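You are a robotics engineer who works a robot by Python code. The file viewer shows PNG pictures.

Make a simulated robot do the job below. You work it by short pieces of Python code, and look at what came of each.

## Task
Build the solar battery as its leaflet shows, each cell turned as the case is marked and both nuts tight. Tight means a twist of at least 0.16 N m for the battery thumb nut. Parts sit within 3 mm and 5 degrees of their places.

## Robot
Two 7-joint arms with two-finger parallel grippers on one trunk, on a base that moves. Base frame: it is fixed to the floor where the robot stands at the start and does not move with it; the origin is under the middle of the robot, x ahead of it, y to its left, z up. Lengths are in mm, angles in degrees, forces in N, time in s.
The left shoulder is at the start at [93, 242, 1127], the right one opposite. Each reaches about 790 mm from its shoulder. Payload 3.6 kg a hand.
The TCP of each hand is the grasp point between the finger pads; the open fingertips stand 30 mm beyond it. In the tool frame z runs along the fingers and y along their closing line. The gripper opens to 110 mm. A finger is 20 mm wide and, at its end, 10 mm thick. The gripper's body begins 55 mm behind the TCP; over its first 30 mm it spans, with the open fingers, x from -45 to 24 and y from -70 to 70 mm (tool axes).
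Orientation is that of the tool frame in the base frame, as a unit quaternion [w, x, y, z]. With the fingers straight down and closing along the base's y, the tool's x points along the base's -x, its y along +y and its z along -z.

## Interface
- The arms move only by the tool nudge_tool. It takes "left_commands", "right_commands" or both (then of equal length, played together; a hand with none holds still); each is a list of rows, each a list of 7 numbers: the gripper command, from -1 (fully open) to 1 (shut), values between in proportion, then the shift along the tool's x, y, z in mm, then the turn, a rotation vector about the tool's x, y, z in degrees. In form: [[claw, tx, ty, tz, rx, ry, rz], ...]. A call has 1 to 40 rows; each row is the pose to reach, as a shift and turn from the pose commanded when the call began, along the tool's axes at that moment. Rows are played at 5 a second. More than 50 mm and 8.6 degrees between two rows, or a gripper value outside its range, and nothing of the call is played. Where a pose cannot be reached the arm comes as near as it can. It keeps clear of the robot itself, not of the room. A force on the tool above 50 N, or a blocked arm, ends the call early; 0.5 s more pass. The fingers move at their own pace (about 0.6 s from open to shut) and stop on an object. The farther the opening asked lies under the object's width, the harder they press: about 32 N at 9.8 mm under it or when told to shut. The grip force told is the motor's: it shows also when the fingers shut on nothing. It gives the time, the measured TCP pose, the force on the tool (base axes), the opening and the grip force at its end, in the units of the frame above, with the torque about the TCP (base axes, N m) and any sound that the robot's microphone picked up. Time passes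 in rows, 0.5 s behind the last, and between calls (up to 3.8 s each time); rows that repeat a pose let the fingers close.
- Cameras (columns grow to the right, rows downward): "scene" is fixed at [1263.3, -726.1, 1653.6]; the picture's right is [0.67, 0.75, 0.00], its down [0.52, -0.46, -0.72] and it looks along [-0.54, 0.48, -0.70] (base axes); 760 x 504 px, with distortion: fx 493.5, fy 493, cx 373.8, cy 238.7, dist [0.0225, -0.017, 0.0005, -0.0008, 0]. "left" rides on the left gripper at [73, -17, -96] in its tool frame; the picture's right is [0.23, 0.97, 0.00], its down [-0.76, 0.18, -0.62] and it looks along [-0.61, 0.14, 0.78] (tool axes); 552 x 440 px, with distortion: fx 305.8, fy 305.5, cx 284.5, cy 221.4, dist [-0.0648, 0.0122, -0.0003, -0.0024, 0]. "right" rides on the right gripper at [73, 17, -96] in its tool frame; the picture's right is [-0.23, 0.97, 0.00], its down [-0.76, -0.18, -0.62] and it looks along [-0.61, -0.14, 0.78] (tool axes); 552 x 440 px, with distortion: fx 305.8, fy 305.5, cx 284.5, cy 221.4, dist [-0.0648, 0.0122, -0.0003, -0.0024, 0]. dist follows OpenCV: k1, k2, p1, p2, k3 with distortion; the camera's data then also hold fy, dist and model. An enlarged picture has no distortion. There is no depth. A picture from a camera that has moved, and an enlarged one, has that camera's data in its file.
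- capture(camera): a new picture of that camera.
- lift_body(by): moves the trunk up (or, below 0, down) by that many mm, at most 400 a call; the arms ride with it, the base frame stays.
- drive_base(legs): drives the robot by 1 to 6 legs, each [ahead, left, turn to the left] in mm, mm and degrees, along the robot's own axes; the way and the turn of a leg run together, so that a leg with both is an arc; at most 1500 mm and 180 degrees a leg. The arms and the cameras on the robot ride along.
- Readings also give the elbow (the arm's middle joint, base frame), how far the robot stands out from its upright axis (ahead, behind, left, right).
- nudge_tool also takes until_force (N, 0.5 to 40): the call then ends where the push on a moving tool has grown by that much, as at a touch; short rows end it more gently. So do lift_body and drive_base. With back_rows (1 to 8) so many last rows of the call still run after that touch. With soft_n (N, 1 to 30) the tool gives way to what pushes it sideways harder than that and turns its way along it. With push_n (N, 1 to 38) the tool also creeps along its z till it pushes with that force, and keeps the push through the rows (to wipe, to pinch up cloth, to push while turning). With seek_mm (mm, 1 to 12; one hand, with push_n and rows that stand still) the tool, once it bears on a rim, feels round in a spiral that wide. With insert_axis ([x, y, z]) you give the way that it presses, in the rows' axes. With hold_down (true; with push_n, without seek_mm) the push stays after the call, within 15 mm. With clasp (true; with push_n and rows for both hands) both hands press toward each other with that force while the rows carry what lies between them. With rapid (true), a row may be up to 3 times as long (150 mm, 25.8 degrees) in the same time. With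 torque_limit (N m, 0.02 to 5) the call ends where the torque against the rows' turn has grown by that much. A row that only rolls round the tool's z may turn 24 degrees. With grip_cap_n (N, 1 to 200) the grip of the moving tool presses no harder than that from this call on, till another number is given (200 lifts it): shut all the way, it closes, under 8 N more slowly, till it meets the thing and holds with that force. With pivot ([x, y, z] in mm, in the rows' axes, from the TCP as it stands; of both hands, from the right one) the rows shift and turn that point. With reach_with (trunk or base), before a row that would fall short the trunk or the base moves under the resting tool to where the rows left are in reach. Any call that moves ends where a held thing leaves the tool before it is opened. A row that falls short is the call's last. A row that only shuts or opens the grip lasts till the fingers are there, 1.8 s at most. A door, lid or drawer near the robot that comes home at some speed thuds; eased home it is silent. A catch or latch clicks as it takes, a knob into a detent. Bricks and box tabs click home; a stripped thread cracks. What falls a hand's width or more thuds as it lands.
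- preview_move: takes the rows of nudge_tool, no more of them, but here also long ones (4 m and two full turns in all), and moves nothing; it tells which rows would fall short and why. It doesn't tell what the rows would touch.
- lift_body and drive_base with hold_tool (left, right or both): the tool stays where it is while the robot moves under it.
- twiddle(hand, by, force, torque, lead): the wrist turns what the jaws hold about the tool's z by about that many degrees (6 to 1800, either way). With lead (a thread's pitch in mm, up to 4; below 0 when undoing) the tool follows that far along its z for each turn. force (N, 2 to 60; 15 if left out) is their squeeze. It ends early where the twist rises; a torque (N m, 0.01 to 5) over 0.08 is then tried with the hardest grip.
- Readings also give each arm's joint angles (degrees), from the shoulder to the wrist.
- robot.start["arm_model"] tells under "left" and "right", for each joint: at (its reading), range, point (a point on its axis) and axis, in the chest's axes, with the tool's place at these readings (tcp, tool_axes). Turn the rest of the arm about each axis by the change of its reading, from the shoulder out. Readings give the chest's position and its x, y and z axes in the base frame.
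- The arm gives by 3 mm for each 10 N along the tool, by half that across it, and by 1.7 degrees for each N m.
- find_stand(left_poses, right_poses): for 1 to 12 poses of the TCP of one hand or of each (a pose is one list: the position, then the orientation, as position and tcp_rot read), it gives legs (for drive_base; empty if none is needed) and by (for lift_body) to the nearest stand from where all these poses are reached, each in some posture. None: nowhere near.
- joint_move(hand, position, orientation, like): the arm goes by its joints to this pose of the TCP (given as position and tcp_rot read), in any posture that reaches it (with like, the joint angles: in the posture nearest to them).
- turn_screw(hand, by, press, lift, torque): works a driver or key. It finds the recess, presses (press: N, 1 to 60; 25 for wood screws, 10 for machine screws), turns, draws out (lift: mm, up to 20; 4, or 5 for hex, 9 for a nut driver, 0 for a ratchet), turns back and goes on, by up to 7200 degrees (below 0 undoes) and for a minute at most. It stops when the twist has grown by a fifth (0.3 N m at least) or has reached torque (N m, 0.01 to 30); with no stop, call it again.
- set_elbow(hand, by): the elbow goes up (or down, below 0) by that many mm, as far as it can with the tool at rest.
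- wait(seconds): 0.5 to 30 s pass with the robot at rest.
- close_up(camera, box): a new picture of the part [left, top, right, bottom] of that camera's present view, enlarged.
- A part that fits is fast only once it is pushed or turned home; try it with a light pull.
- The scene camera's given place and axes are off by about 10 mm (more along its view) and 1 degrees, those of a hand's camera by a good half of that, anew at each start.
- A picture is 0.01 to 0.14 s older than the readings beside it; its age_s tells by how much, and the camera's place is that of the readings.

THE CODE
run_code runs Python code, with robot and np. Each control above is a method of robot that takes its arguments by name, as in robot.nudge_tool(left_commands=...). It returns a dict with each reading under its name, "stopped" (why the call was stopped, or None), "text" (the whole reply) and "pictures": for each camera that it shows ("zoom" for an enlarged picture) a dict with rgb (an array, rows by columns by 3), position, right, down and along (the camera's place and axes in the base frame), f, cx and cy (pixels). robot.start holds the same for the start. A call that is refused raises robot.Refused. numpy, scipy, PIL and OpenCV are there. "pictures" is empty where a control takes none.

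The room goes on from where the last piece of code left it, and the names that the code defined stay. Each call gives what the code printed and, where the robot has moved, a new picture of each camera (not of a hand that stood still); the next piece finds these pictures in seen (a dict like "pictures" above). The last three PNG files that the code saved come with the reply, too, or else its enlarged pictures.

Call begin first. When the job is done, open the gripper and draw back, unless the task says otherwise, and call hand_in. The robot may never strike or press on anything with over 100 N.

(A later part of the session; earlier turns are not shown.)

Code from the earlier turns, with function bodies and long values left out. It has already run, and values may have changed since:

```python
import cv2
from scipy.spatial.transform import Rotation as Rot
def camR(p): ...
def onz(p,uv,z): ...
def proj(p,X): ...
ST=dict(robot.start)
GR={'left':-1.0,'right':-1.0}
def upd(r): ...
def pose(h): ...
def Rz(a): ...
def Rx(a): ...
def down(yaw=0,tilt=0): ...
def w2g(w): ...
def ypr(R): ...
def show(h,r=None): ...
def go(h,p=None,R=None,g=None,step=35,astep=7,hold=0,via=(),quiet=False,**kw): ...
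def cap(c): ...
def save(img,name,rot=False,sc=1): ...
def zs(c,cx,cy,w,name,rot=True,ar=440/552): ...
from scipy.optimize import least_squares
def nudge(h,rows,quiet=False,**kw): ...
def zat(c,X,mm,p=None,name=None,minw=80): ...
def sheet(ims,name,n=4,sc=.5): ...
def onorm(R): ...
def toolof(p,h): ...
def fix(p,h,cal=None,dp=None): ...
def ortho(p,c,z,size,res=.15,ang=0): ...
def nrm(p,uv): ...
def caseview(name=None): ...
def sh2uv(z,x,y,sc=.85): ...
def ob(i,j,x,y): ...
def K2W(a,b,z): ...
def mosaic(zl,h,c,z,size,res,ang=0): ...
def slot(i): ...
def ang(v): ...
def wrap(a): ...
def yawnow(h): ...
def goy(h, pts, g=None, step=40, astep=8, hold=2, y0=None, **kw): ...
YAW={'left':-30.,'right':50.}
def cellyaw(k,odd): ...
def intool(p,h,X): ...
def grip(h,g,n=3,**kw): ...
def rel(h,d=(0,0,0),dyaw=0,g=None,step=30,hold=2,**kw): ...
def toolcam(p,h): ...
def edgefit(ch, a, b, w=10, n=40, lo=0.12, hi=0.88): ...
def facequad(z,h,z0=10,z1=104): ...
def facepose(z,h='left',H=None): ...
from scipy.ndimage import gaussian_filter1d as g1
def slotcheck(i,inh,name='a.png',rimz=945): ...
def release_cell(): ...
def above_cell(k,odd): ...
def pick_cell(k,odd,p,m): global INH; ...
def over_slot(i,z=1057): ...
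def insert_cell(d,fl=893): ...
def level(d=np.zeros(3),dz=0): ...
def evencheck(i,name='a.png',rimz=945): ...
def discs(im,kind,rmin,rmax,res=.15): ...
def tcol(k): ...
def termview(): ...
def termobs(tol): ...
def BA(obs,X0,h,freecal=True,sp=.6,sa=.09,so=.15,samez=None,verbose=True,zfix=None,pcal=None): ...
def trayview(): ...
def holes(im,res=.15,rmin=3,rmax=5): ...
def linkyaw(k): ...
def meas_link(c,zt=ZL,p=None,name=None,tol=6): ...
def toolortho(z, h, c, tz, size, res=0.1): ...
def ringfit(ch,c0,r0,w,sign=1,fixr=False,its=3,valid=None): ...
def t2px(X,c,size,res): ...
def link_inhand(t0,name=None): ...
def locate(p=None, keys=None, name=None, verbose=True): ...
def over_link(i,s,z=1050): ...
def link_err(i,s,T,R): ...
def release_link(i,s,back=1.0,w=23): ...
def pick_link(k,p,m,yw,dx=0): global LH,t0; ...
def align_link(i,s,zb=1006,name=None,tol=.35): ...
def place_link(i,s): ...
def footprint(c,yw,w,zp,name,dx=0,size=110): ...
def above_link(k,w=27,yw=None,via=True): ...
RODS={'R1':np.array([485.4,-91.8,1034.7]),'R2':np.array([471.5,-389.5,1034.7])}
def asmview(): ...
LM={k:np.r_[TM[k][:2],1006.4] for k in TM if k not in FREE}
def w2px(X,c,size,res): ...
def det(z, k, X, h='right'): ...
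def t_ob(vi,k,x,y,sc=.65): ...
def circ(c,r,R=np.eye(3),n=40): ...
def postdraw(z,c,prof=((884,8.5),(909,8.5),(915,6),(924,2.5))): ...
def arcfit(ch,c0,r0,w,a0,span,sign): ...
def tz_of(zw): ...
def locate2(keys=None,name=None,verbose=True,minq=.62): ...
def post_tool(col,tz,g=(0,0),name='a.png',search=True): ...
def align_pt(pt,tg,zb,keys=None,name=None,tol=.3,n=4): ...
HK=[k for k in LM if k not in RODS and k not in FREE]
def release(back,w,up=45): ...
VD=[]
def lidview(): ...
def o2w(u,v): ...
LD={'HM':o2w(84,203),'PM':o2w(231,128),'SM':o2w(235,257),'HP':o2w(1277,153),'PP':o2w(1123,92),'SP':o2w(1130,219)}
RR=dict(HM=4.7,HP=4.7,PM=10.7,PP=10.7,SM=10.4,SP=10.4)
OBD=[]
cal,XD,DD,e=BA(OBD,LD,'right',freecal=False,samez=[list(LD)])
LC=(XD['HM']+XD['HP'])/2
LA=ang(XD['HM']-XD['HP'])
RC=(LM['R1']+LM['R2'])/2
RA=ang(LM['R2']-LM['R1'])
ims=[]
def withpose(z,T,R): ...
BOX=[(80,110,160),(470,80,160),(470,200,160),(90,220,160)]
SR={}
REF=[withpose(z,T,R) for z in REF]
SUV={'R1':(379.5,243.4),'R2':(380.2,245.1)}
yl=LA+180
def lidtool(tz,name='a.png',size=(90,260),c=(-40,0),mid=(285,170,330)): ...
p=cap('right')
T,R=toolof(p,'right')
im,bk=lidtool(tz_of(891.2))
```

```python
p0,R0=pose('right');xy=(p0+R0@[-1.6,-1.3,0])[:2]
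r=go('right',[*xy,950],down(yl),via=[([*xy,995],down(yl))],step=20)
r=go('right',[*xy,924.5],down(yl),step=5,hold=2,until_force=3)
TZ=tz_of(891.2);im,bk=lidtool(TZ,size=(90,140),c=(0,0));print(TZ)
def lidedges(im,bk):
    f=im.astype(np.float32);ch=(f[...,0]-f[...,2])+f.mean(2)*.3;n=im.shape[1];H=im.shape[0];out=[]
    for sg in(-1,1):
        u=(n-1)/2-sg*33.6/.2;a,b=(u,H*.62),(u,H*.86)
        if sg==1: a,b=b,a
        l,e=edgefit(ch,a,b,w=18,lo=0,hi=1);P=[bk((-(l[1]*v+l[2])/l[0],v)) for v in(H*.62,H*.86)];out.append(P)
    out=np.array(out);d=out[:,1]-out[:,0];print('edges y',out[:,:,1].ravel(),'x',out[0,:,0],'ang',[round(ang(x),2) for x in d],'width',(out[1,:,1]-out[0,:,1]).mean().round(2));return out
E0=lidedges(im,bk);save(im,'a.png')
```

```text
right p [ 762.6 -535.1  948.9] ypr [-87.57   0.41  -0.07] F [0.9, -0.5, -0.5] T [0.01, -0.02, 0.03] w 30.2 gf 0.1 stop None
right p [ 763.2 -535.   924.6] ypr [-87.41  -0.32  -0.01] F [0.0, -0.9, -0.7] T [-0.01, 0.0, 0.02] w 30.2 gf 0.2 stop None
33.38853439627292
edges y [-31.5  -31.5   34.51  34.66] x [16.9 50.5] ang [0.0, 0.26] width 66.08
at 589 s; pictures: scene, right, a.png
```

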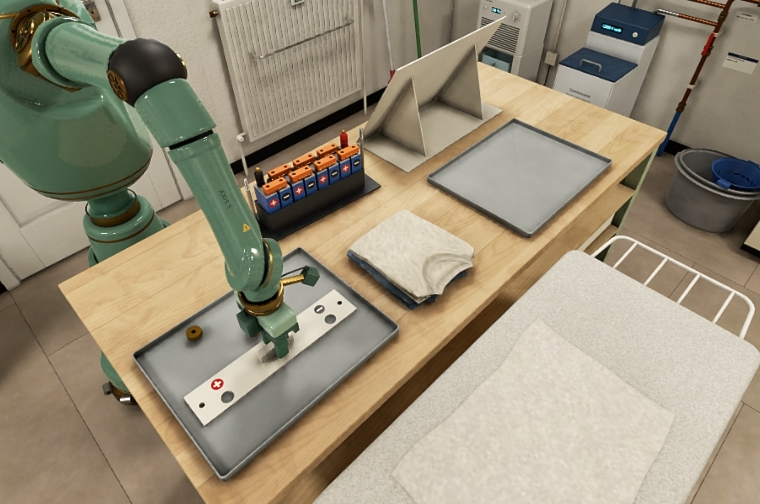

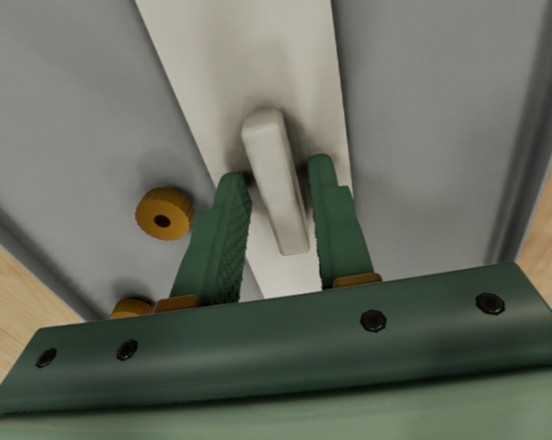

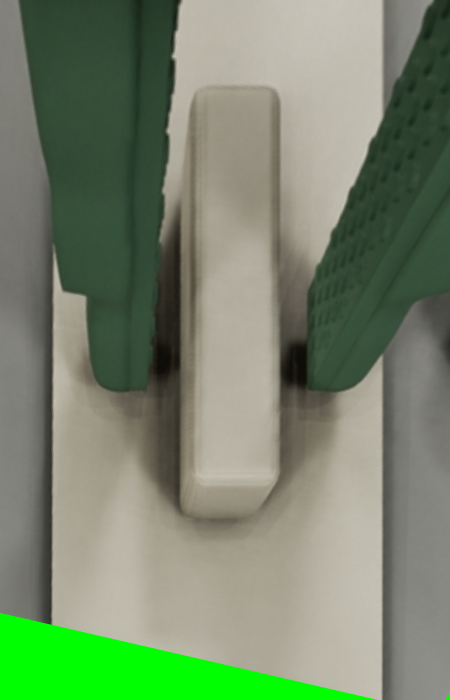

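```python
r=nudge('right',[[GR['right'],0,1.3,0,0,0,0]]*2,quiet=True)
r=grip('right',1.0)
r=rel('right',[0,0,25],step=6,hold=1)
r=rel('right',[0,0,160],step=25,hold=4)
im,bk=lidtool(TZ,size=(90,140),c=(0,0));E1=lidedges(im,bk);save(im,'a.png')
```

```text
right p [ 764.4 -534.   925. ] ypr [-87.41  -0.41   0.07] F [0.9, 0.5, 0.7] T [-0.07, 0.05, 0.01] w 15.4 gf 32.7 stop None
right p [ 763.4 -534.7  950.6] ypr [-87.41  -0.32  -0.01] F [-0.4, 0.7, -2.0] T [0.06, -0.03, 0.0] w 15.4 gf 32.2 stop None
right p [ 762.8 -535.4 1110.6] ypr [-87.41  -0.32  -0.01] F [-0.4, 0.2, -2.1] T [0.0, -0.02, -0.01] w 15.4 gf 32.1 stop None
edges y [-32.55 -32.55  33.61  33.77] x [16.9 50.5] ang [-0.01, 0.28] width 66.24
at 594 s; pictures: scene, right, a.png
```

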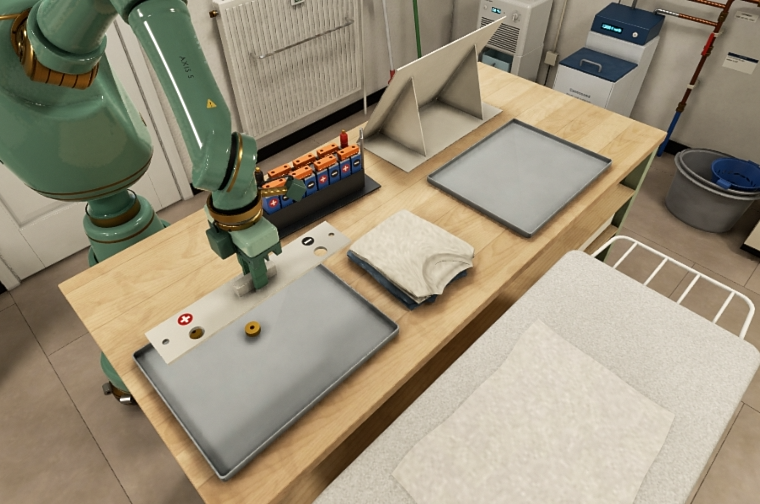

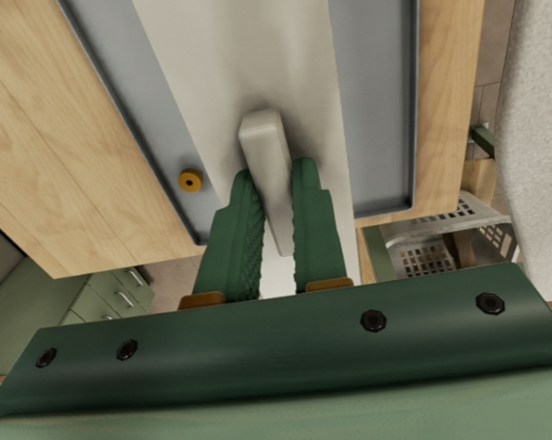

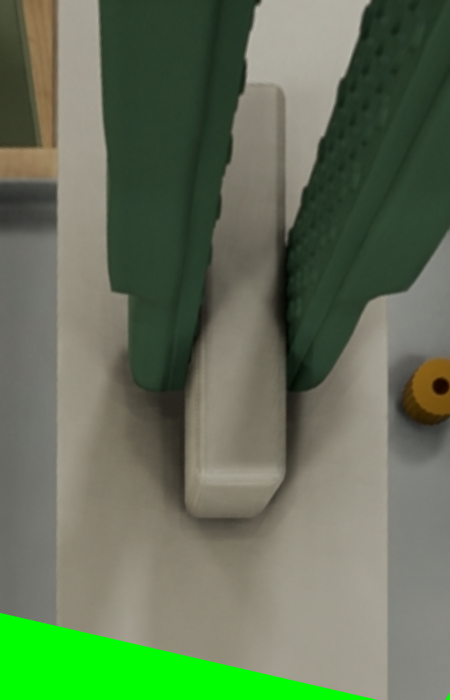

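```python
yt=RA+180
r=goy('right',[([720,-500,1120],yt)],hold=1,astep=6)
r=goy('right',[([RC[0],RC[1],1115],yt)],hold=1,step=25)
r=go('right',[RC[0]+1,RC[1],1079],down(yt),step=8,hold=3,until_force=4)
def sceneholes(zl,name='a.png'):
    out={};ims=[]
    for k,uv in(('R1',(361,130)),('R2',(245,181))):
        z=zs('scene',uv[0],uv[1],126,None);o=dict(z);o['position']=np.array(z['position'])+LM[k]-onz(SR[k],SUV[k],LM[k][2])
        im,bk=ortho(o,LM[k],zl,30,.1);f=im.astype(float);c,r_,q=ringfit(np.log(f[...,1]+60),(149.5,149.5),48,35,its=5);c,r_,q=ringfit(np.log(f[...,1]+60),c,48,9)
        cv2.circle(im,(int(c[0]),int(c[1])),int(r_),(255,255,0),1);cv2.drawMarker(im,(150,150),(255,0,0));ims.append(im);out[k]=(bk(c)-LM[k])[:2];print(k,'hole-rod',out[k],round(r_/10,2),round(q,2))
        ims.append(np.array(z['rgb'][90:390,230:530]))
    save(np.hstack(ims),name);return out
zl=tz_of(TZ);print('lid top',zl);o=sceneholes(zl)
```

```text
right p [ 721.1 -498.9 1119.5] ypr [87.25  0.08  0.08] F [0.0, -0.2, -1.4] T [0.04, -0.04, 0.0] w 15.4 gf 31.9 stop None
right p [ 479.4 -239.1 1115.4] ypr [86.76  0.17  0.16] F [-0.2, 0.2, -1.7] T [0.03, -0.04, 0.0] w 15.4 gf 31.9 stop None
right p [ 477.9 -242.3 1079.1] ypr [87.25 -0.24 -0.08] F [-0.1, 0.3, -3.2] T [-0.05, -0.01, -0.01] w 15.4 gf 32.2 stop None
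lid top 1045.7516221541534
R1 hole-rod [-0.82 -1.83] 4.81 0.84
R2 hole-rod [ 0.99 -1.83] 4.76 0.94
at 607 s; pictures: scene, right, a.png
```

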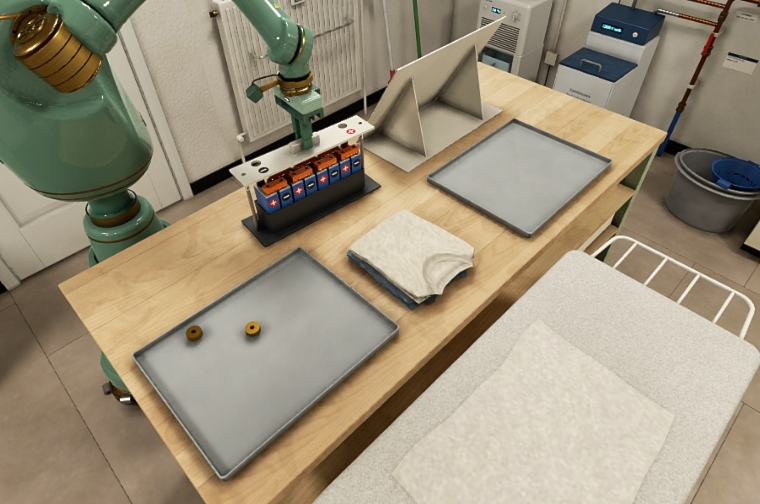

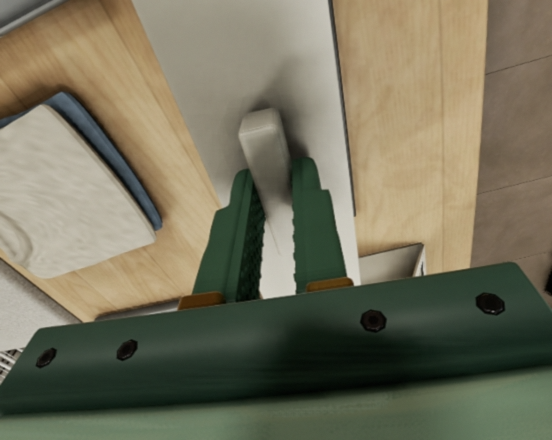

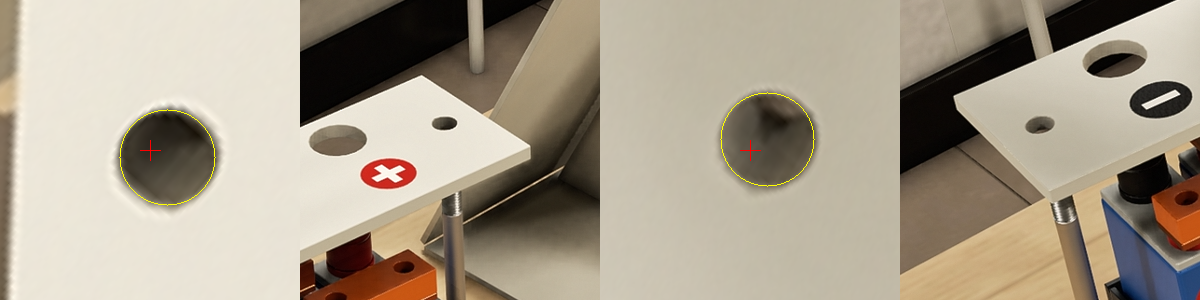

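```python
def regtable(verbose=True):
    p=cap('right');T,R=toolof(p,'right');p0,R0=pose('right');T=(T+p0)/2;R=onorm(2*R+R0);obs=[]
    for b,zr in zip(BOX,REF):
        z=zs('right',*b,None);zc_=withpose(z,T,R)
        pts={0:[((140,215),896),((215,175),886),((380,120),882),((250,60),882)],1:[((180,120),882),((180,330),882),((310,220),882)],2:[((170,130),882),((110,365),884),((280,250),882)],3:[((490,275),896),((150,400),896),((70,320),902)]}[BOX.index(b)]
        for uv,zz in pts:
            c=onz(zr,uv,zz);A,bk=ortho(zr,c,zz,36,.2);B,_=ortho(zc_,c,zz,36,.2);ok=~(((A[...,1]>200)&(A[...,0]<100))|((B[...,1]>200)&(B[...,0]<100)));ok=cv2.erode(ok.astype(np.uint8),np.ones((31,31)))
            def hp(I):
                g=np.log(I.astype(np.float32).mean(2)+10);return cv2.GaussianBlur(g,(0,0),1.5)-cv2.GaussianBlur(g,(0,0),9)
            a,b_=hp(A),hp(B);m=22
            sc=cv2.matchTemplate(b_,a[m:-m,m:-m],cv2.TM_CCORR_NORMED,mask=ok[m:-m,m:-m].astype(np.float32));v,u=np.unravel_index(sc.argmax(),sc.shape)
            if not(1<v<2*m-1 and 1<u<2*m-1) or sc.max()<.5: continue
            Hs=-np.array([[sc[v,u+2]+sc[v,u-2]-2*sc[v,u],(sc[v+2,u+2]+sc[v-2,u-2]-sc[v+2,u-2]-sc[v-2,u+2])/4],[0,sc[v+2,u]+sc[v-2,u]-2*sc[v,u]]]);Hs[1,0]=Hs[0,1]
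            w,V=np.linalg.eigh(Hs);W=(V*np.sqrt(np.clip(w/.03,1e-4,1)))@V.T
            seenat=bk((89.5+u-m,89.5+v-m));obs.append((c,nrm(z,proj(zc_,seenat)[0]),W))
            if verbose: print(c,(seenat-c)[:2],round(float(sc.max()),2),np.sqrt(np.clip(w/.03,0,1)))
    tc=toolcam(p,'right')
    def res(x):
        Rv=Rot.from_rotvec(np.radians(x[3:])).as_matrix()@R;o=T+x[:3]+Rv@tc['position'];e=[]
        for c,n_,W in obs:
            v=Rv@camR(tc)@np.r_[n_,1];d=o+v*(c[2]-o[2])/v[2]-c;e+=list(W@np.array([-d[1],-d[0]])/.2)
        return np.r_[e,x/[1.5,1.5,1,.1,.1,.2]]
    s=least_squares(res,np.zeros(6),loss='soft_l1');print('reg',len(obs),s.x,'max',abs(s.fun[:-6]).max()*.2)
    return T+s.x[:3],Rot.from_rotvec(np.radians(s.x[3:])).as_matrix()@R
LIDC=np.array([.1,.45,TZ]);LIDA=.12
def lid_err(T,R):
    Hs=[T+R@(LIDC+Rz(LIDA)@[s*148.8,0,7.5]) for s in(-1,1)];e=[(Hs[0]-LM['R1']),(Hs[1]-LM['R2'])];print('hole-rod R1',e[0],'R2',e[1]);return Hs,e
T,R=regtable();Hs,e=lid_err(T,R)
```

```text
[ 691.6 -291.5  896. ] [2.  0.6] 0.99 [1. 1.]
[ 671.54 -293.71  886.  ] [2.2 0.6] 1.0 [1. 1.]
[ 620.4  -292.66  882.  ] [2.2 0.6] 0.97 [0.84 1.  ]
[ 644.12 -314.82  882.  ] [2.2 0.4] 0.96 [0.88 1.  ]
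[ 335.8  -235.77  882.  ] [2.2 0.2] 0.99 [0.49 1.  ]
[ 333.06 -178.09  882.  ] [2.2 0.2] 0.99 [0.52 1.  ]
[ 299.74 -200.06  882.  ] [2.2 0.6] 0.98 [1. 1.]
[ 335.11 -110.26  882.  ] [2.2 0.2] 0.99 [0.6 1. ]
[354.85  -5.31 884.  ] [2.  0.4] 0.94 [1. 1.]
[294.35 -46.35 882.  ] [2.  0.8] 0.98 [0.1 1. ]
[ 675.45 -122.84  896.  ] [2.  0.4] 0.99 [0.53 1.  ]
[ 850.28 -100.32  896.  ] [1.4 0.6] 0.98 [0.35 1.  ]
[ 835.91 -151.03  902.  ] [2.2 0.8] 0.99 [0.48 1.  ]
reg 13 [-2.19 -0.45  0.07 -0.01 -0.   -0.03] max 0.250802300792401
hole-rod R1 [-2.2  -1.4   7.24] R2 [-1.75 -1.08  6.22]
at 607 s; pictures: 1110_zoom.png, 1111_zoom.png, 1112_zoom.png
```

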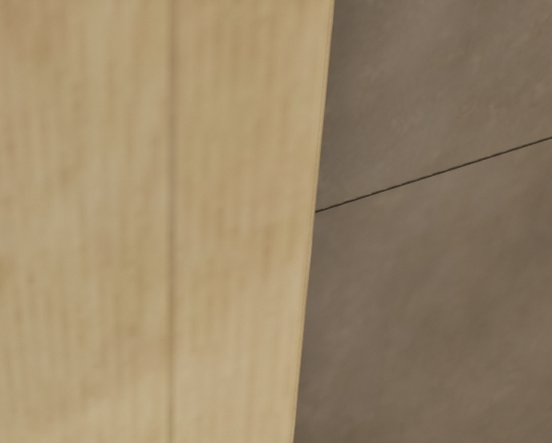

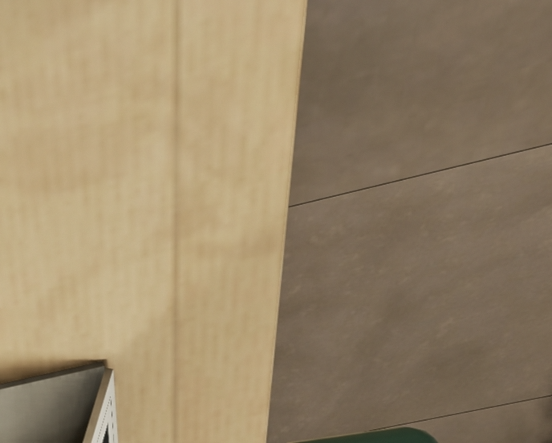

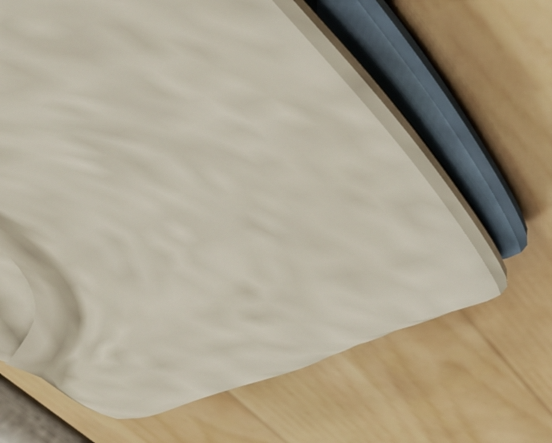

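```python
p0,R0=pose('right');r=go('right',p0+[1.7,1.05,-4],Rz(-.08)@Rx(-.19)@R0,hold=3)
T,R=regtable(False);Hs,e=lid_err(T,R);o=sceneholes((Hs[0][2]+Hs[1][2])/2+7.5)
print('perp scene',o['R1']@[.63,.78],o['R2']@[.39,.92],'hand',e[0][:2]@[.63,.78],e[1][:2]@[.39,.92])
```

```text
right p [ 478.8 -241.9 1076.2] ypr [87.25 -0.24 -0.08] F [-0.2, 0.0, -2.1] T [0.03, 0.01, 0.01] w 15.4 gf 32.4 stop None
reg 13 [-0.8  -0.18 -0.5  -0.04  0.02 -0.02] max 0.45330642445009045
hole-rod R1 [ 0.19 -0.74  2.77] R2 [ 0.36 -0.41  2.09]
R1 hole-rod [ 1.84 -1.64] 4.8 0.83
R2 hole-rod [ 3.34 -1.35] 4.79 0.87
perp scene -0.1171251765657069 0.057298240109556656 hand -0.454373064000576 -0.23531188394424535
at 608 s; pictures: scene, right, a.png
```

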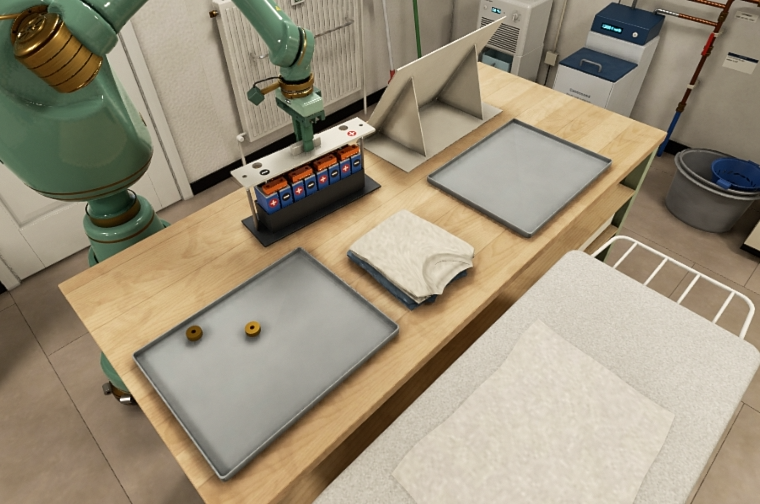

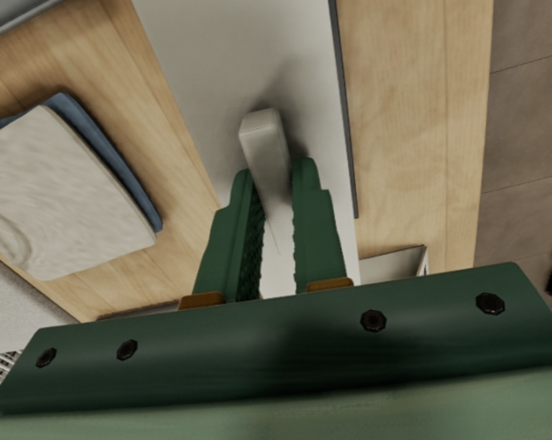

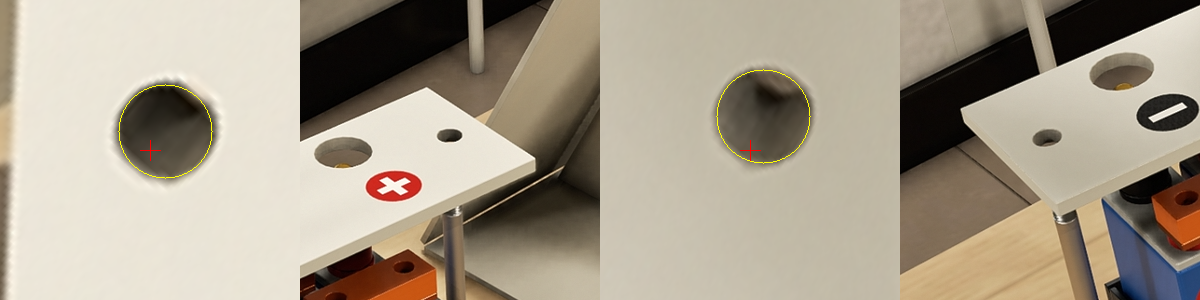

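```python
p0,R0=pose('right');d=np.array([-.15,.35,0]);r=go('right',p0+d+[0,0,-36],R0,via=[(p0+d,R0)],step=1.2,until_force=4)
print('lid bottom',tz_of(TZ)-7.5)
z=zs('scene',300,170,200,'a.png')
```

```text
right p [ 480.2 -241.2 1047. ] ypr [87.25 -0.33 -0.15] F [-0.5, -1.7, -0.6] T [0.1, 0.04, -0.05] w 15.4 gf 32.1 stop stopped in row 28 (right hand): the force on the tool changed by as much as was asked; the commanded pose now lies on the row's line, as far along as the tool got
  >> stopped in row 28 (right hand): the force on the tool changed by as much as was asked; the commanded pose now lies on the row's line, as far along as the tool got
lid bottom 1006.3942683867276
at 614 s; pictures: scene, right, a.png
```

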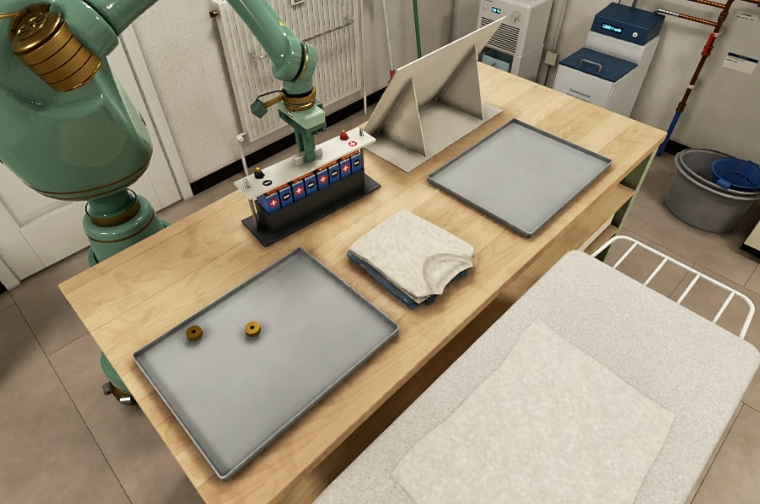

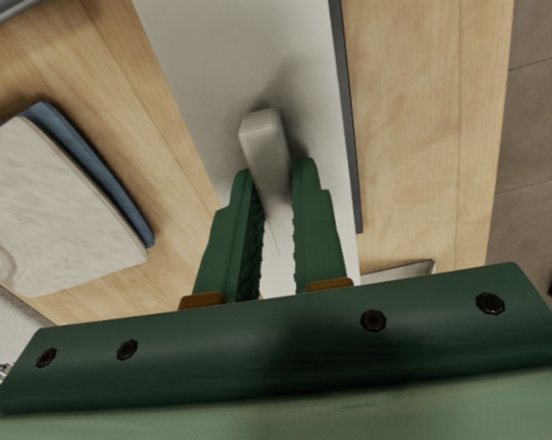

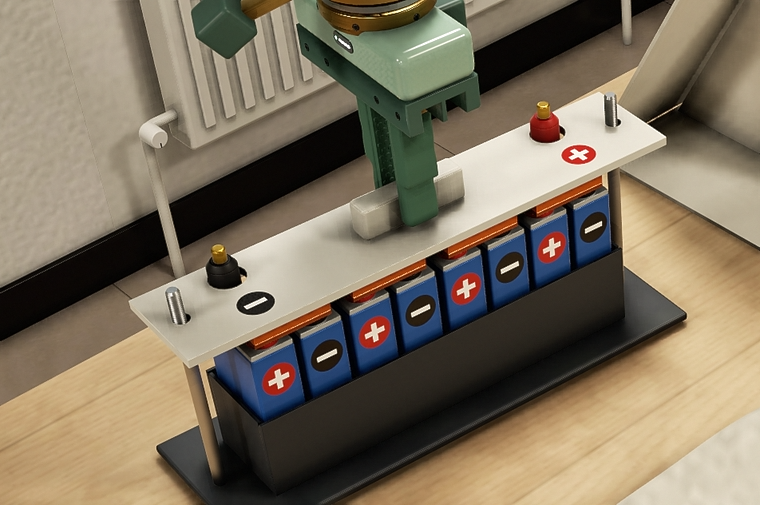

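```python
r=nudge('right',[[1,.6,0,z,0,0,0] for z in(0,1,2,3,3,3,3)]);print('lid bottom',tz_of(TZ)-7.5)
release(3,30,up=40)
VB=[]
def L2W(a,b,z): return np.r_[(RC+Rz(RA)@[a,b,0])[:2],z]
LN={'R1':LM['R1'].copy(),'R2':LM['R2'].copy(),'SP':L2W(-111.15,14.9,1013),'SM':L2W(111.15,14.9,1013)}
def endview():
    p=cap('right');pf=fix(p,'right');v=dict(p=p,z={})
    for k,X_ in LN.items():
        z=zat('right',X_,50,pf)
        if z is not None: v['z'][k]=z
    VB.append(v)
for pp,y in [([485,-120,1115],88),([490,-110,1115],180),([485,-100,1115],268),([480,-240,1170],185),([472,-360,1115],268),([480,-372,1115],180),([472,-380,1115],88)]:
    r=goy('right',[(pp,y)],g=-1,hold=3);endview()
sheet([v['p'] for v in VB],'a.png',4,.62)
```

```text
right p [ 480.2 -241.6 1046.7] ypr [87.25 -0.32  0.01] F [-0.2, -1.4, 5.9] T [-0.04, 0.06, -0.02] w 15.4 gf 31.9 stop None
lid bottom 1006.115923446152
right p [ 480.3 -241.6 1046.6] ypr [87.25 -0.32  0.01] F [0.0, -0.1, -0.2] T [0.0, -0.01, 0.0] w 30.5 gf 0.0 stop None
right p [ 484.1 -121.  1114.4] ypr [87.73  0.08 -0.24] F [-0.5, 0.3, 0.6] T [-0.03, -0.01, -0.01] w 110.0 gf 0.0 stop None
right p [ 491.  -109.3 1116.6] ypr [-179.77   -0.23    0.34] F [-0.4, 0.4, 0.2] T [0.0, -0.01, -0.04] w 110.0 gf 0.0 stop None
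right p [ 484.3 -100.8 1114.1] ypr [-91.94   0.57   0.07] F [-0.5, -0.5, 0.3] T [-0.02, -0.02, 0.02] w 110.0 gf 0.1 stop None
right p [ 479.4 -239.1 1169.4] ypr [-175.19    0.11    0.12] F [0.1, 0.0, 0.3] T [-0.03, -0.01, 0.02] w 110.0 gf 0.0 stop None
right p [ 473.6 -361.4 1117.4] ypr [-91.78  -0.24  -0.08] F [-0.2, -0.4, 0.3] T [0.01, -0.01, -0.02] w 110.0 gf 0.1 stop None
right p [ 479.6 -371.3 1116.3] ypr [-180.     -0.23   -0.23] F [-0.5, 0.2, 1.2] T [0.0, -0.03, -0.04] w 110.0 gf 0.0 stop None
right p [ 472.  -380.5 1113.1] ypr [87.73  0.32 -0.33] F [1.0, -0.5, 0.4] T [0.0, -0.04, 0.02] w 110.0 gf 0.0 stop None
at 638 s; pictures: scene, right, a.png
```

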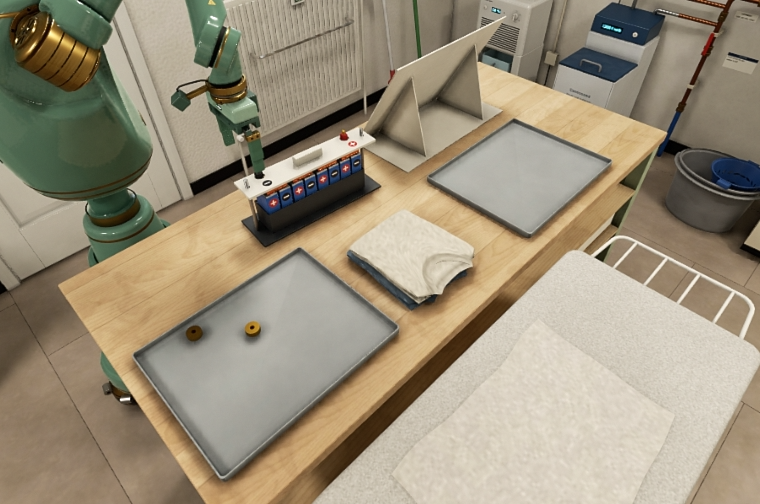

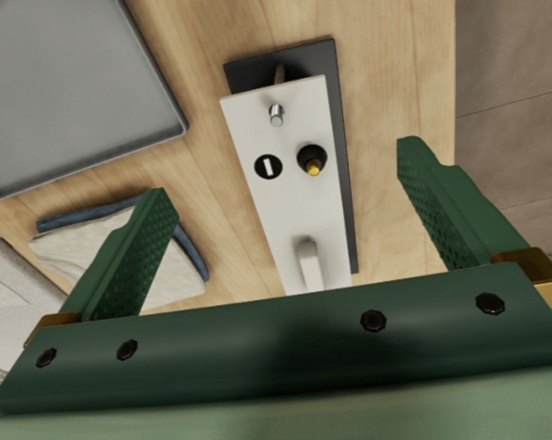

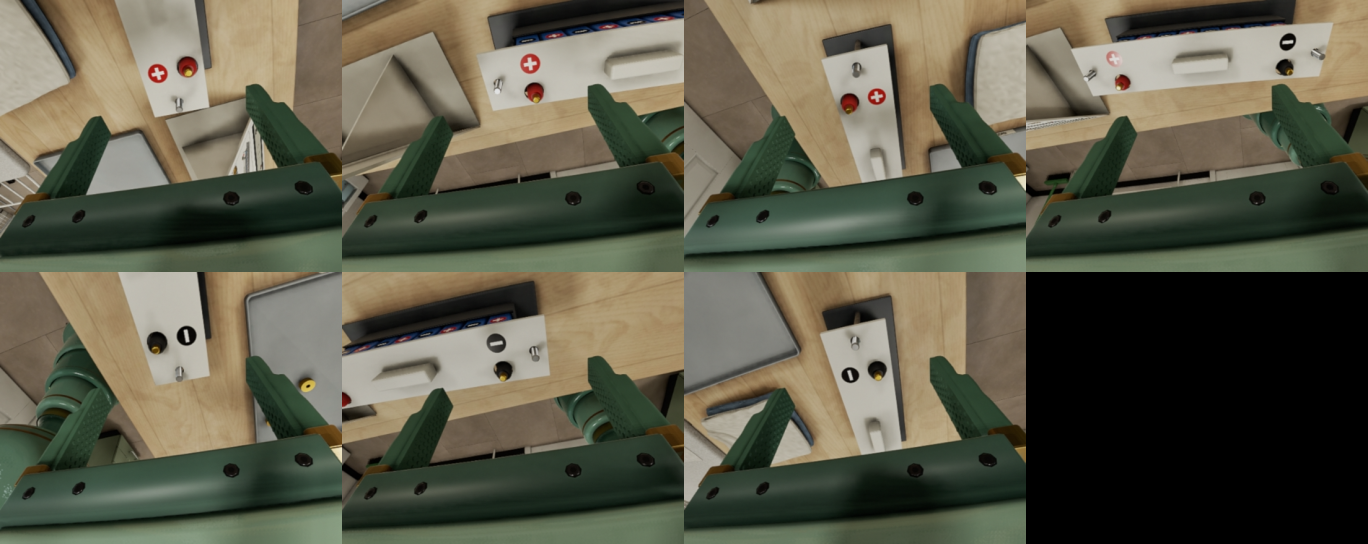

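```python
def detN(z,k,X):
    if k in RODS: return det(z,k,X)
    zf=fix(z,'right');im,bk=ortho(zf,X,X[2],34,.1);f=im.astype(float);ch=f[...,1]-3*(f[...,2]-f[...,0])*(k=='SM');val=cv2.erode((f[...,1]<f[...,0]+10).astype(np.uint8),np.ones((3,3)))
    c,r_,q=ringfit(np.log(ch.clip(0)+60),(169.5,169.5),103,25,valid=val,its=5);im=im.copy();cv2.circle(im,(int(c[0]),int(c[1])),int(r_),(255,255,0),1)
    return proj(zf,bk(c))[0],(q if 99<r_<107 else 0),im
OBN=[];ims=[]
for vi,v in enumerate(VB):
    for k,z in v['z'].items():
        uv,q,im=detN(z,k,LN[k])
        if k in RODS: ims.append(cv2.resize(im,(552,440)))
        if q>=.6: OBN.append((400+vi,k,z,uv))
cal,XN,DN,e=BA(OBN,LN,'right',freecal=False)
for k in XN: print(k,XN[k],XN[k]-LN[k],[round(float(ee),2) for ee,o in zip(e,OBN) if o[1]==k])
sheet(ims,'a.png',5,.45)
# thread seen from the side: unwrap along the axis
zf=fix(VB[3]['z']['R1'],'right',dp=DN[403]);v_=zf['position']-XN['R1'];v_[2]=0;v_/=np.linalg.norm(v_)
zs_=np.arange(1014,1031,.02);pts=np.array([np.r_[(XN['R1']+3.8*v_)[:2],z] for z in zs_]);uv=proj(zf,pts).astype(np.float32)
pr=cv2.remap(np.array(zf['rgb'],np.float32).mean(2),uv[None,:,0],uv[None,:,1],cv2.INTER_LINEAR)[0];pr-=g1(pr,60);F_=abs(np.fft.rfft(pr*np.hanning(len(pr)),16384));fr=np.fft.rfftfreq(16384,.02);print('pitch',1/fr[(F_*(fr>.4)).argmax()])
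sheet([VB[3]['z']['R1'],VB[4]['z']['R2'],VD[1]['z']['N1'],VD[0]['z']['N2']],'b.png',4,.65)
```

```text
cal [ 0.94  3.52  1.73  0.26 -0.51 -0.15] +- [0. 0. 0. 0. 0. 0.] med err 0.059 n>0.6 0 of 15
R1 [ 485.46  -90.31 1031.75] [ 0.66  1.86 -0.07] [0.03, 0.1, 0.06, 0.02]
R2 [ 470.09 -390.21 1029.96] [ 0.25 -0.49 -1.39] [0.06, 0.06, 0.07, 0.02]
SM [ 487.81 -352.1  1010.28] [ 1.2   0.61 -2.72] [0.12, 0.01, 0.13, 0.05]
SP [ 498.86 -128.16 1011.75] [ 1.08  2.53 -1.25] [0.12, 0.02, 0.1]
pitch 2.1557894736842105
at 638 s; pictures: a.png, b.png
```

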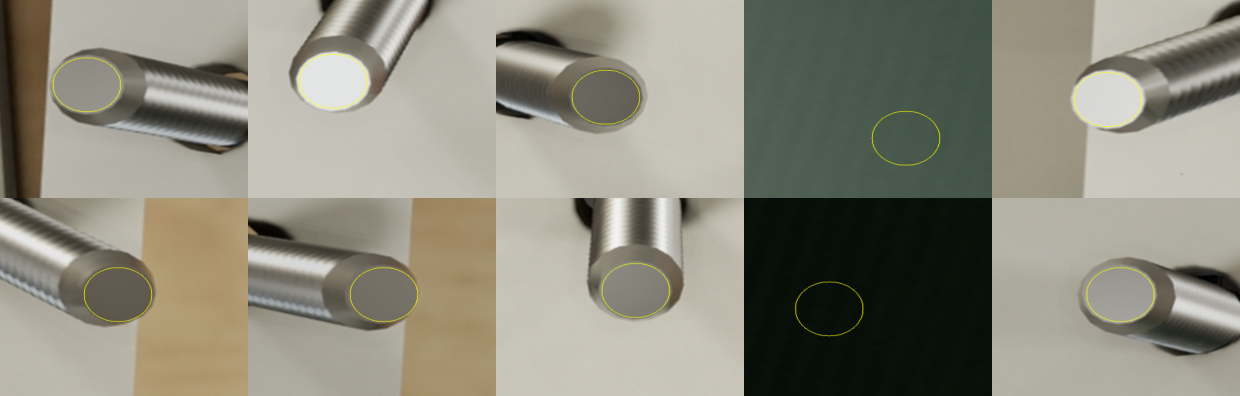

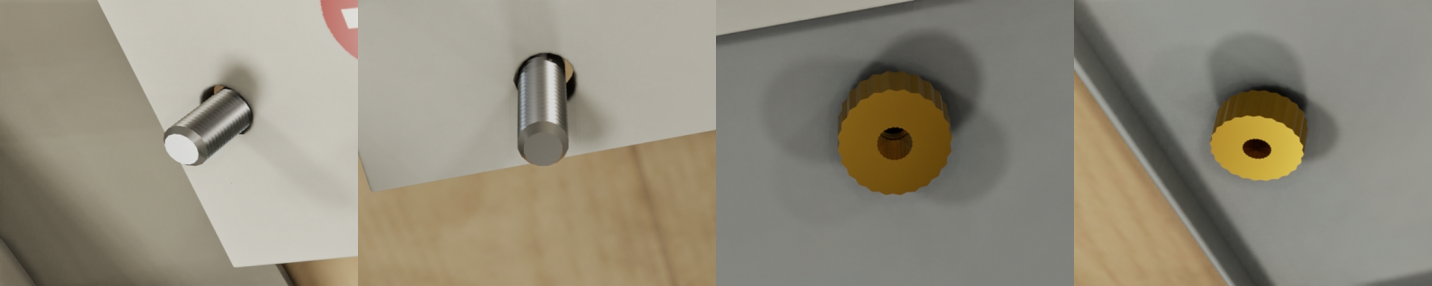

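```python
def nutfit(im,res,c0=None):
    f=im.astype(np.float32);n=im.shape[0];ch=np.log(f[...,1]+10);R0_=4.15/res;m=int(R0_*1.5)
    yy,xx=np.mgrid[-m:m+1,-m:m+1];rr=np.hypot(xx,yy);K=((rr>R0_+2)&(rr<m))*1.;Ki=((rr<R0_-2)&(rr>R0_*.5))*1.;sc=cv2.filter2D(ch,-1,K/K.sum()-Ki/Ki.sum())
    a=int(n/2-6/res);b=int(n/2+6/res);v,u=np.unravel_index(sc[a:b,a:b].argmax(),(b-a,b-a));val=cv2.erode((f[...,1]<f[...,0]+6).astype(np.uint8),np.ones((3,3)))
    return ringfit(ch,(u+a,v+a),R0_,.9/res,valid=val)
NT={'N1':np.array([698.,-544,898]),'N2':np.array([634.,-628,898])};OBU=[]
for vi,v in enumerate(VD):
    for k in NT:
        if k not in v['z']: continue
        zf=fix(v['z'][k],'right');im,bk=ortho(zf,NT[k],898,40,.1);c,r_,q=nutfit(im,.1);print(vi,k,bk(c),round(r_/10,2),round(q,2))
        if q>.6 and 38<r_<45: OBU.append((300+vi,k,v['z'][k],proj(zf,bk(c))[0]))
XX=dict(XD);XX.update(NT);cal,XU,_,e=BA(OBD+OBU,XX,'right',freecal=False,samez=[list(XD),list(NT)]);NT={k:XU[k] for k in NT};print(NT,XU['HM'])
c=NT['N1'];r=goy('right',[([600,-420,1110],None),([c[0],c[1],1030],90),([c[0],c[1],965],90)],g=w2g(40),hold=3)
def nut_tool(tz,g=(0,0),name='a.png'):
    p=cap('right');tc=toolcam(p,'right');uv=proj(tc,[g[0],g[1],tz+5])[0];z=zs('right',uv[0],uv[1],140,None)
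    im,bk=toolortho(z,'right',g,tz,44,.08);c,r_,q=nutfit(im,.08);X_=bk(c)
    for rr in(r_,14/.08): cv2.circle(im,(int(round(c[0])),int(round(c[1]))),int(rr),(255,255,0),1)
    if name: save(im,name)
    print('nut',X_,'r',round(r_*.08,2),round(q,2));return X_
ZN=NT['N1'][2];t=nut_tool(tz_of(ZN))
```

```text
0 N1 [ 698.89 -546.39  898.  ] 4.21 1.0
0 N2 [ 633.44 -631.23  898.  ] 4.11 1.0
1 N1 [ 698.81 -544.8   898.  ] 4.23 1.0
1 N2 [ 633.95 -629.12  898.  ] 4.23 1.0
2 N1 [ 699.31 -541.82  898.  ] 4.18 1.0
2 N2 [ 633.94 -626.46  898.  ] 4.22 1.0
3 N1 [ 700.62 -543.41  898.  ] 4.24 0.97
cal [ 0.94  3.52  1.73  0.26 -0.51 -0.15] +- [0. 0. 0. 0. 0. 0.] med err 0.08 n>0.6 0 of 31
{'N1': array([ 699.95, -544.08,  901.16]), 'N2': array([ 635.45, -627.74,  901.16])} [ 757.1  -386.44  891.17]
right p [ 700.3 -543.1  963.7] ypr [90.16 -0.32 -0.  ] F [0.8, 0.4, -0.7] T [-0.01, 0.01, -0.02] w 39.9 gf 0.0 stop None
nut [ 2.68  0.55 63.17] r 4.13 1.0
at 641 s; pictures: scene, right, a.png
```

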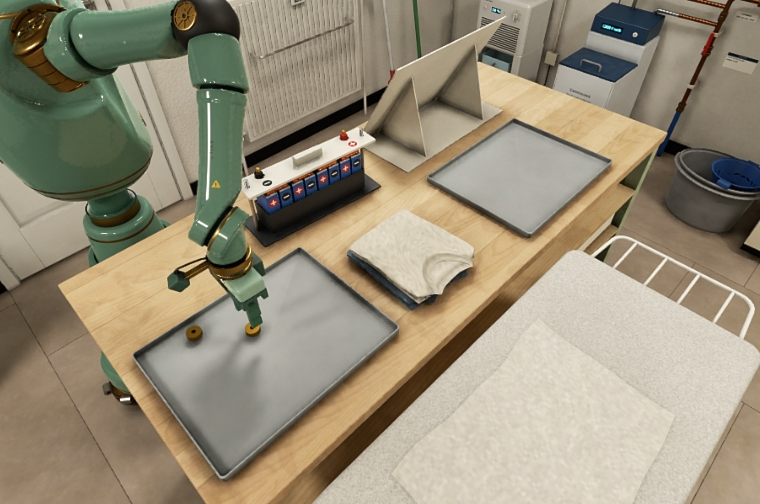

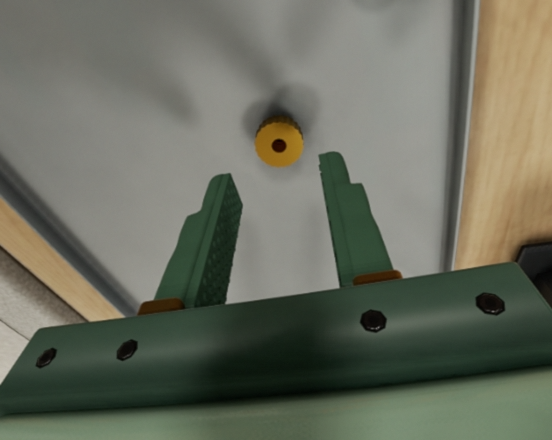

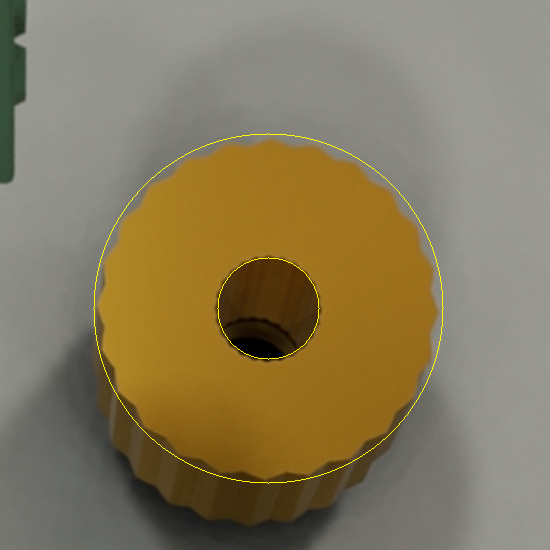

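```python
def down_to_nut(t):
    nudge('right',[[w2g(36),t[0],t[1]-.25,z,0,0,0] for z in [0,0,14,28,28,28]],quiet=True)
    t=nut_tool(tz_of(ZN),name=None);assert abs(t[:2]).max()<3;dz=t[2]-16.8
    r=nudge('right',[[GR['right'],t[0],t[1]-.25,z,0,0,0] for z in [0]+list(np.linspace(4,dz,5))+[dz]*2],until_force=3);assert not r['stopped']
    for it in range(3):
        t=nut_tool(tz_of(ZN))
        if np.hypot(t[0],t[1]-.25)<.4 or it==2: break
        nudge('right',[[GR['right'],t[0]*.8,(t[1]-.25)*.8,0,0,0,0]]*3,quiet=True)
    return t
t=down_to_nut(t);print(ST['right_joint angles'])
r=upd(robot.twiddle(hand='right',by=200,force=10));print(r['text']);show('right')
```

```text
nut [-0.12 -0.01 35.11] r 4.15 1.0
right p [ 699.8 -545.8  918. ] ypr [90.16 -0.32 -0.  ] F [-0.2, -0.1, -0.6] T [-0.01, -0.03, -0.03] w 36.2 gf 0.2 stop None
nut [ 0.06 -0.17 17.2 ] r 4.14 1.0
nut [-0.06 -0.22 17.2 ] r 4.14 1.0
nut [ 0.27  0.95 16.89] r 4.11 1.0
[112.3, 49.0, 130.7, 93.9, 64.4, 41.7, 30.0]
time_s: 661.9
left_position: [-291.9, -131.8, 1201.9]
left_tcp_rot: [0.0, -0.356, 0.934, 0.002]
left_wrist_force: [0.5, 0.0, 0.3]
left_mean force: [-0.07, 0.25, 0.08]
left_ft_torque: [0.02, -0.03, 0.04]
left_gripper_width: 110.1
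left_finger_force: 0.1
left_joint angles: [130.0, -23.5, 115.6, 107.6, 35.2, 86.5, 42.9]
left_elbow: [-54.3, -278.0, 1460.7]
right_position: [699.6, -544.6, 917.8]
right_tcp_rot: [0.001, -0.573, 0.82, 0.001]
right_wrist_force: [0.5, -0.1, -0.1]
right_mean force: [0.05, 0.03, -0.05]
right_ft_torque: [0.01, -0.03, 0.08]
right_gripper_width: 40.6
right_finger_force: 0.0
right_joint angles: [95.9, 39.5, 127.0, 93.9, 75.0, 60.5, 41.9]
right_elbow: [537.4, -387.6, 1287.5]
trunk travel left (down, up): [-412.0, 351.0]
robot x, y, heading: [43.2, -588.4, 81.7]
stands out: [456.0, 314.0, 460.0, 702.0]
chest position: [48.2, -563.8, 1298.8]
chest axes: [[0.1462, 0.987, -0.0662], [-0.9892, 0.1465, 0.0002], [0.0099, 0.0655, 0.9978]]
fingers rolled: 200.0
strokes: 3
right p [ 699.6 -544.6  917.8] ypr [69.89 -0.16  0.03] F [0.5, -0.1, -0.1] T [0.01, -0.03, 0.08] w 40.6 gf 0.0 stop None
at 662 s; pictures: scene, right, a.png
```

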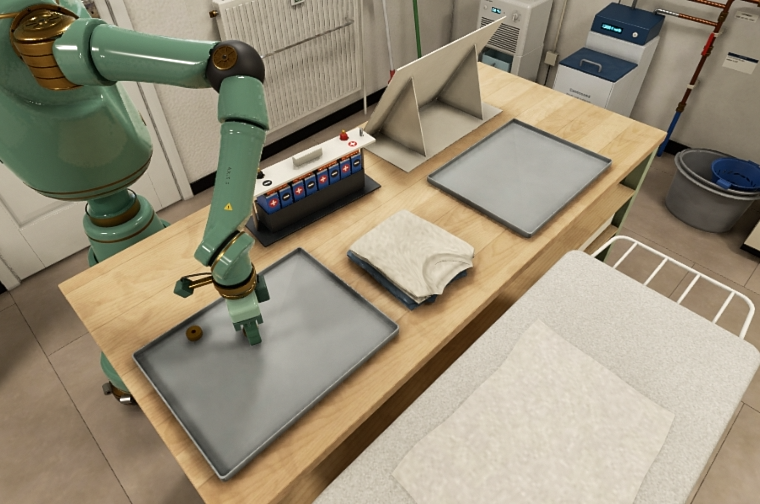

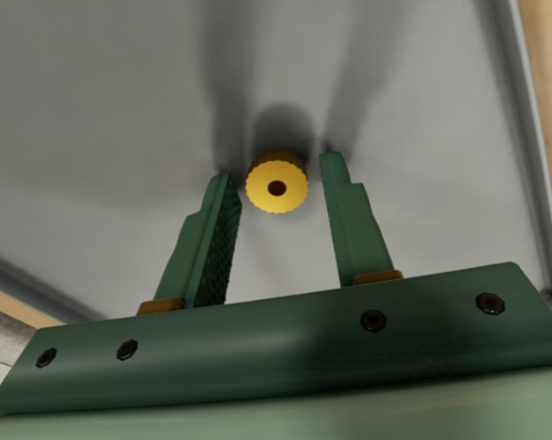

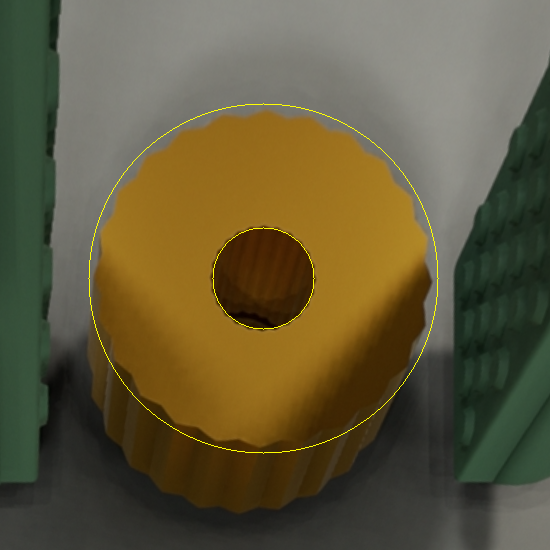

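```python
YAW['right']=70
TZ=tz_of(ZN);t=nut_tool(TZ,name=None)
r=grip('right',1.0);TZ=(TZ+tz_of(ZN))/2
r=rel('right',[0,0,60],step=20,hold=3)
NH=nut_tool(TZ)
```

```text
nut [ 4.83  0.94 16.59] r 4.09 1.0
right p [ 699.3 -544.8  917.9] ypr [69.89 -0.16  0.03] F [-0.5, 0.1, -0.8] T [-0.02, 0.07, 0.0] w 25.1 gf 32.2 stop None
right p [ 700.2 -545.4  978.7] ypr [69.89 -0.23  0.12] F [-1.3, 0.3, -0.7] T [0.0, -0.02, -0.02] w 25.1 gf 32.1 stop None
nut [ 4.48  0.71 16.63] r 4.08 1.0
at 664 s; pictures: scene, right, a.png
```

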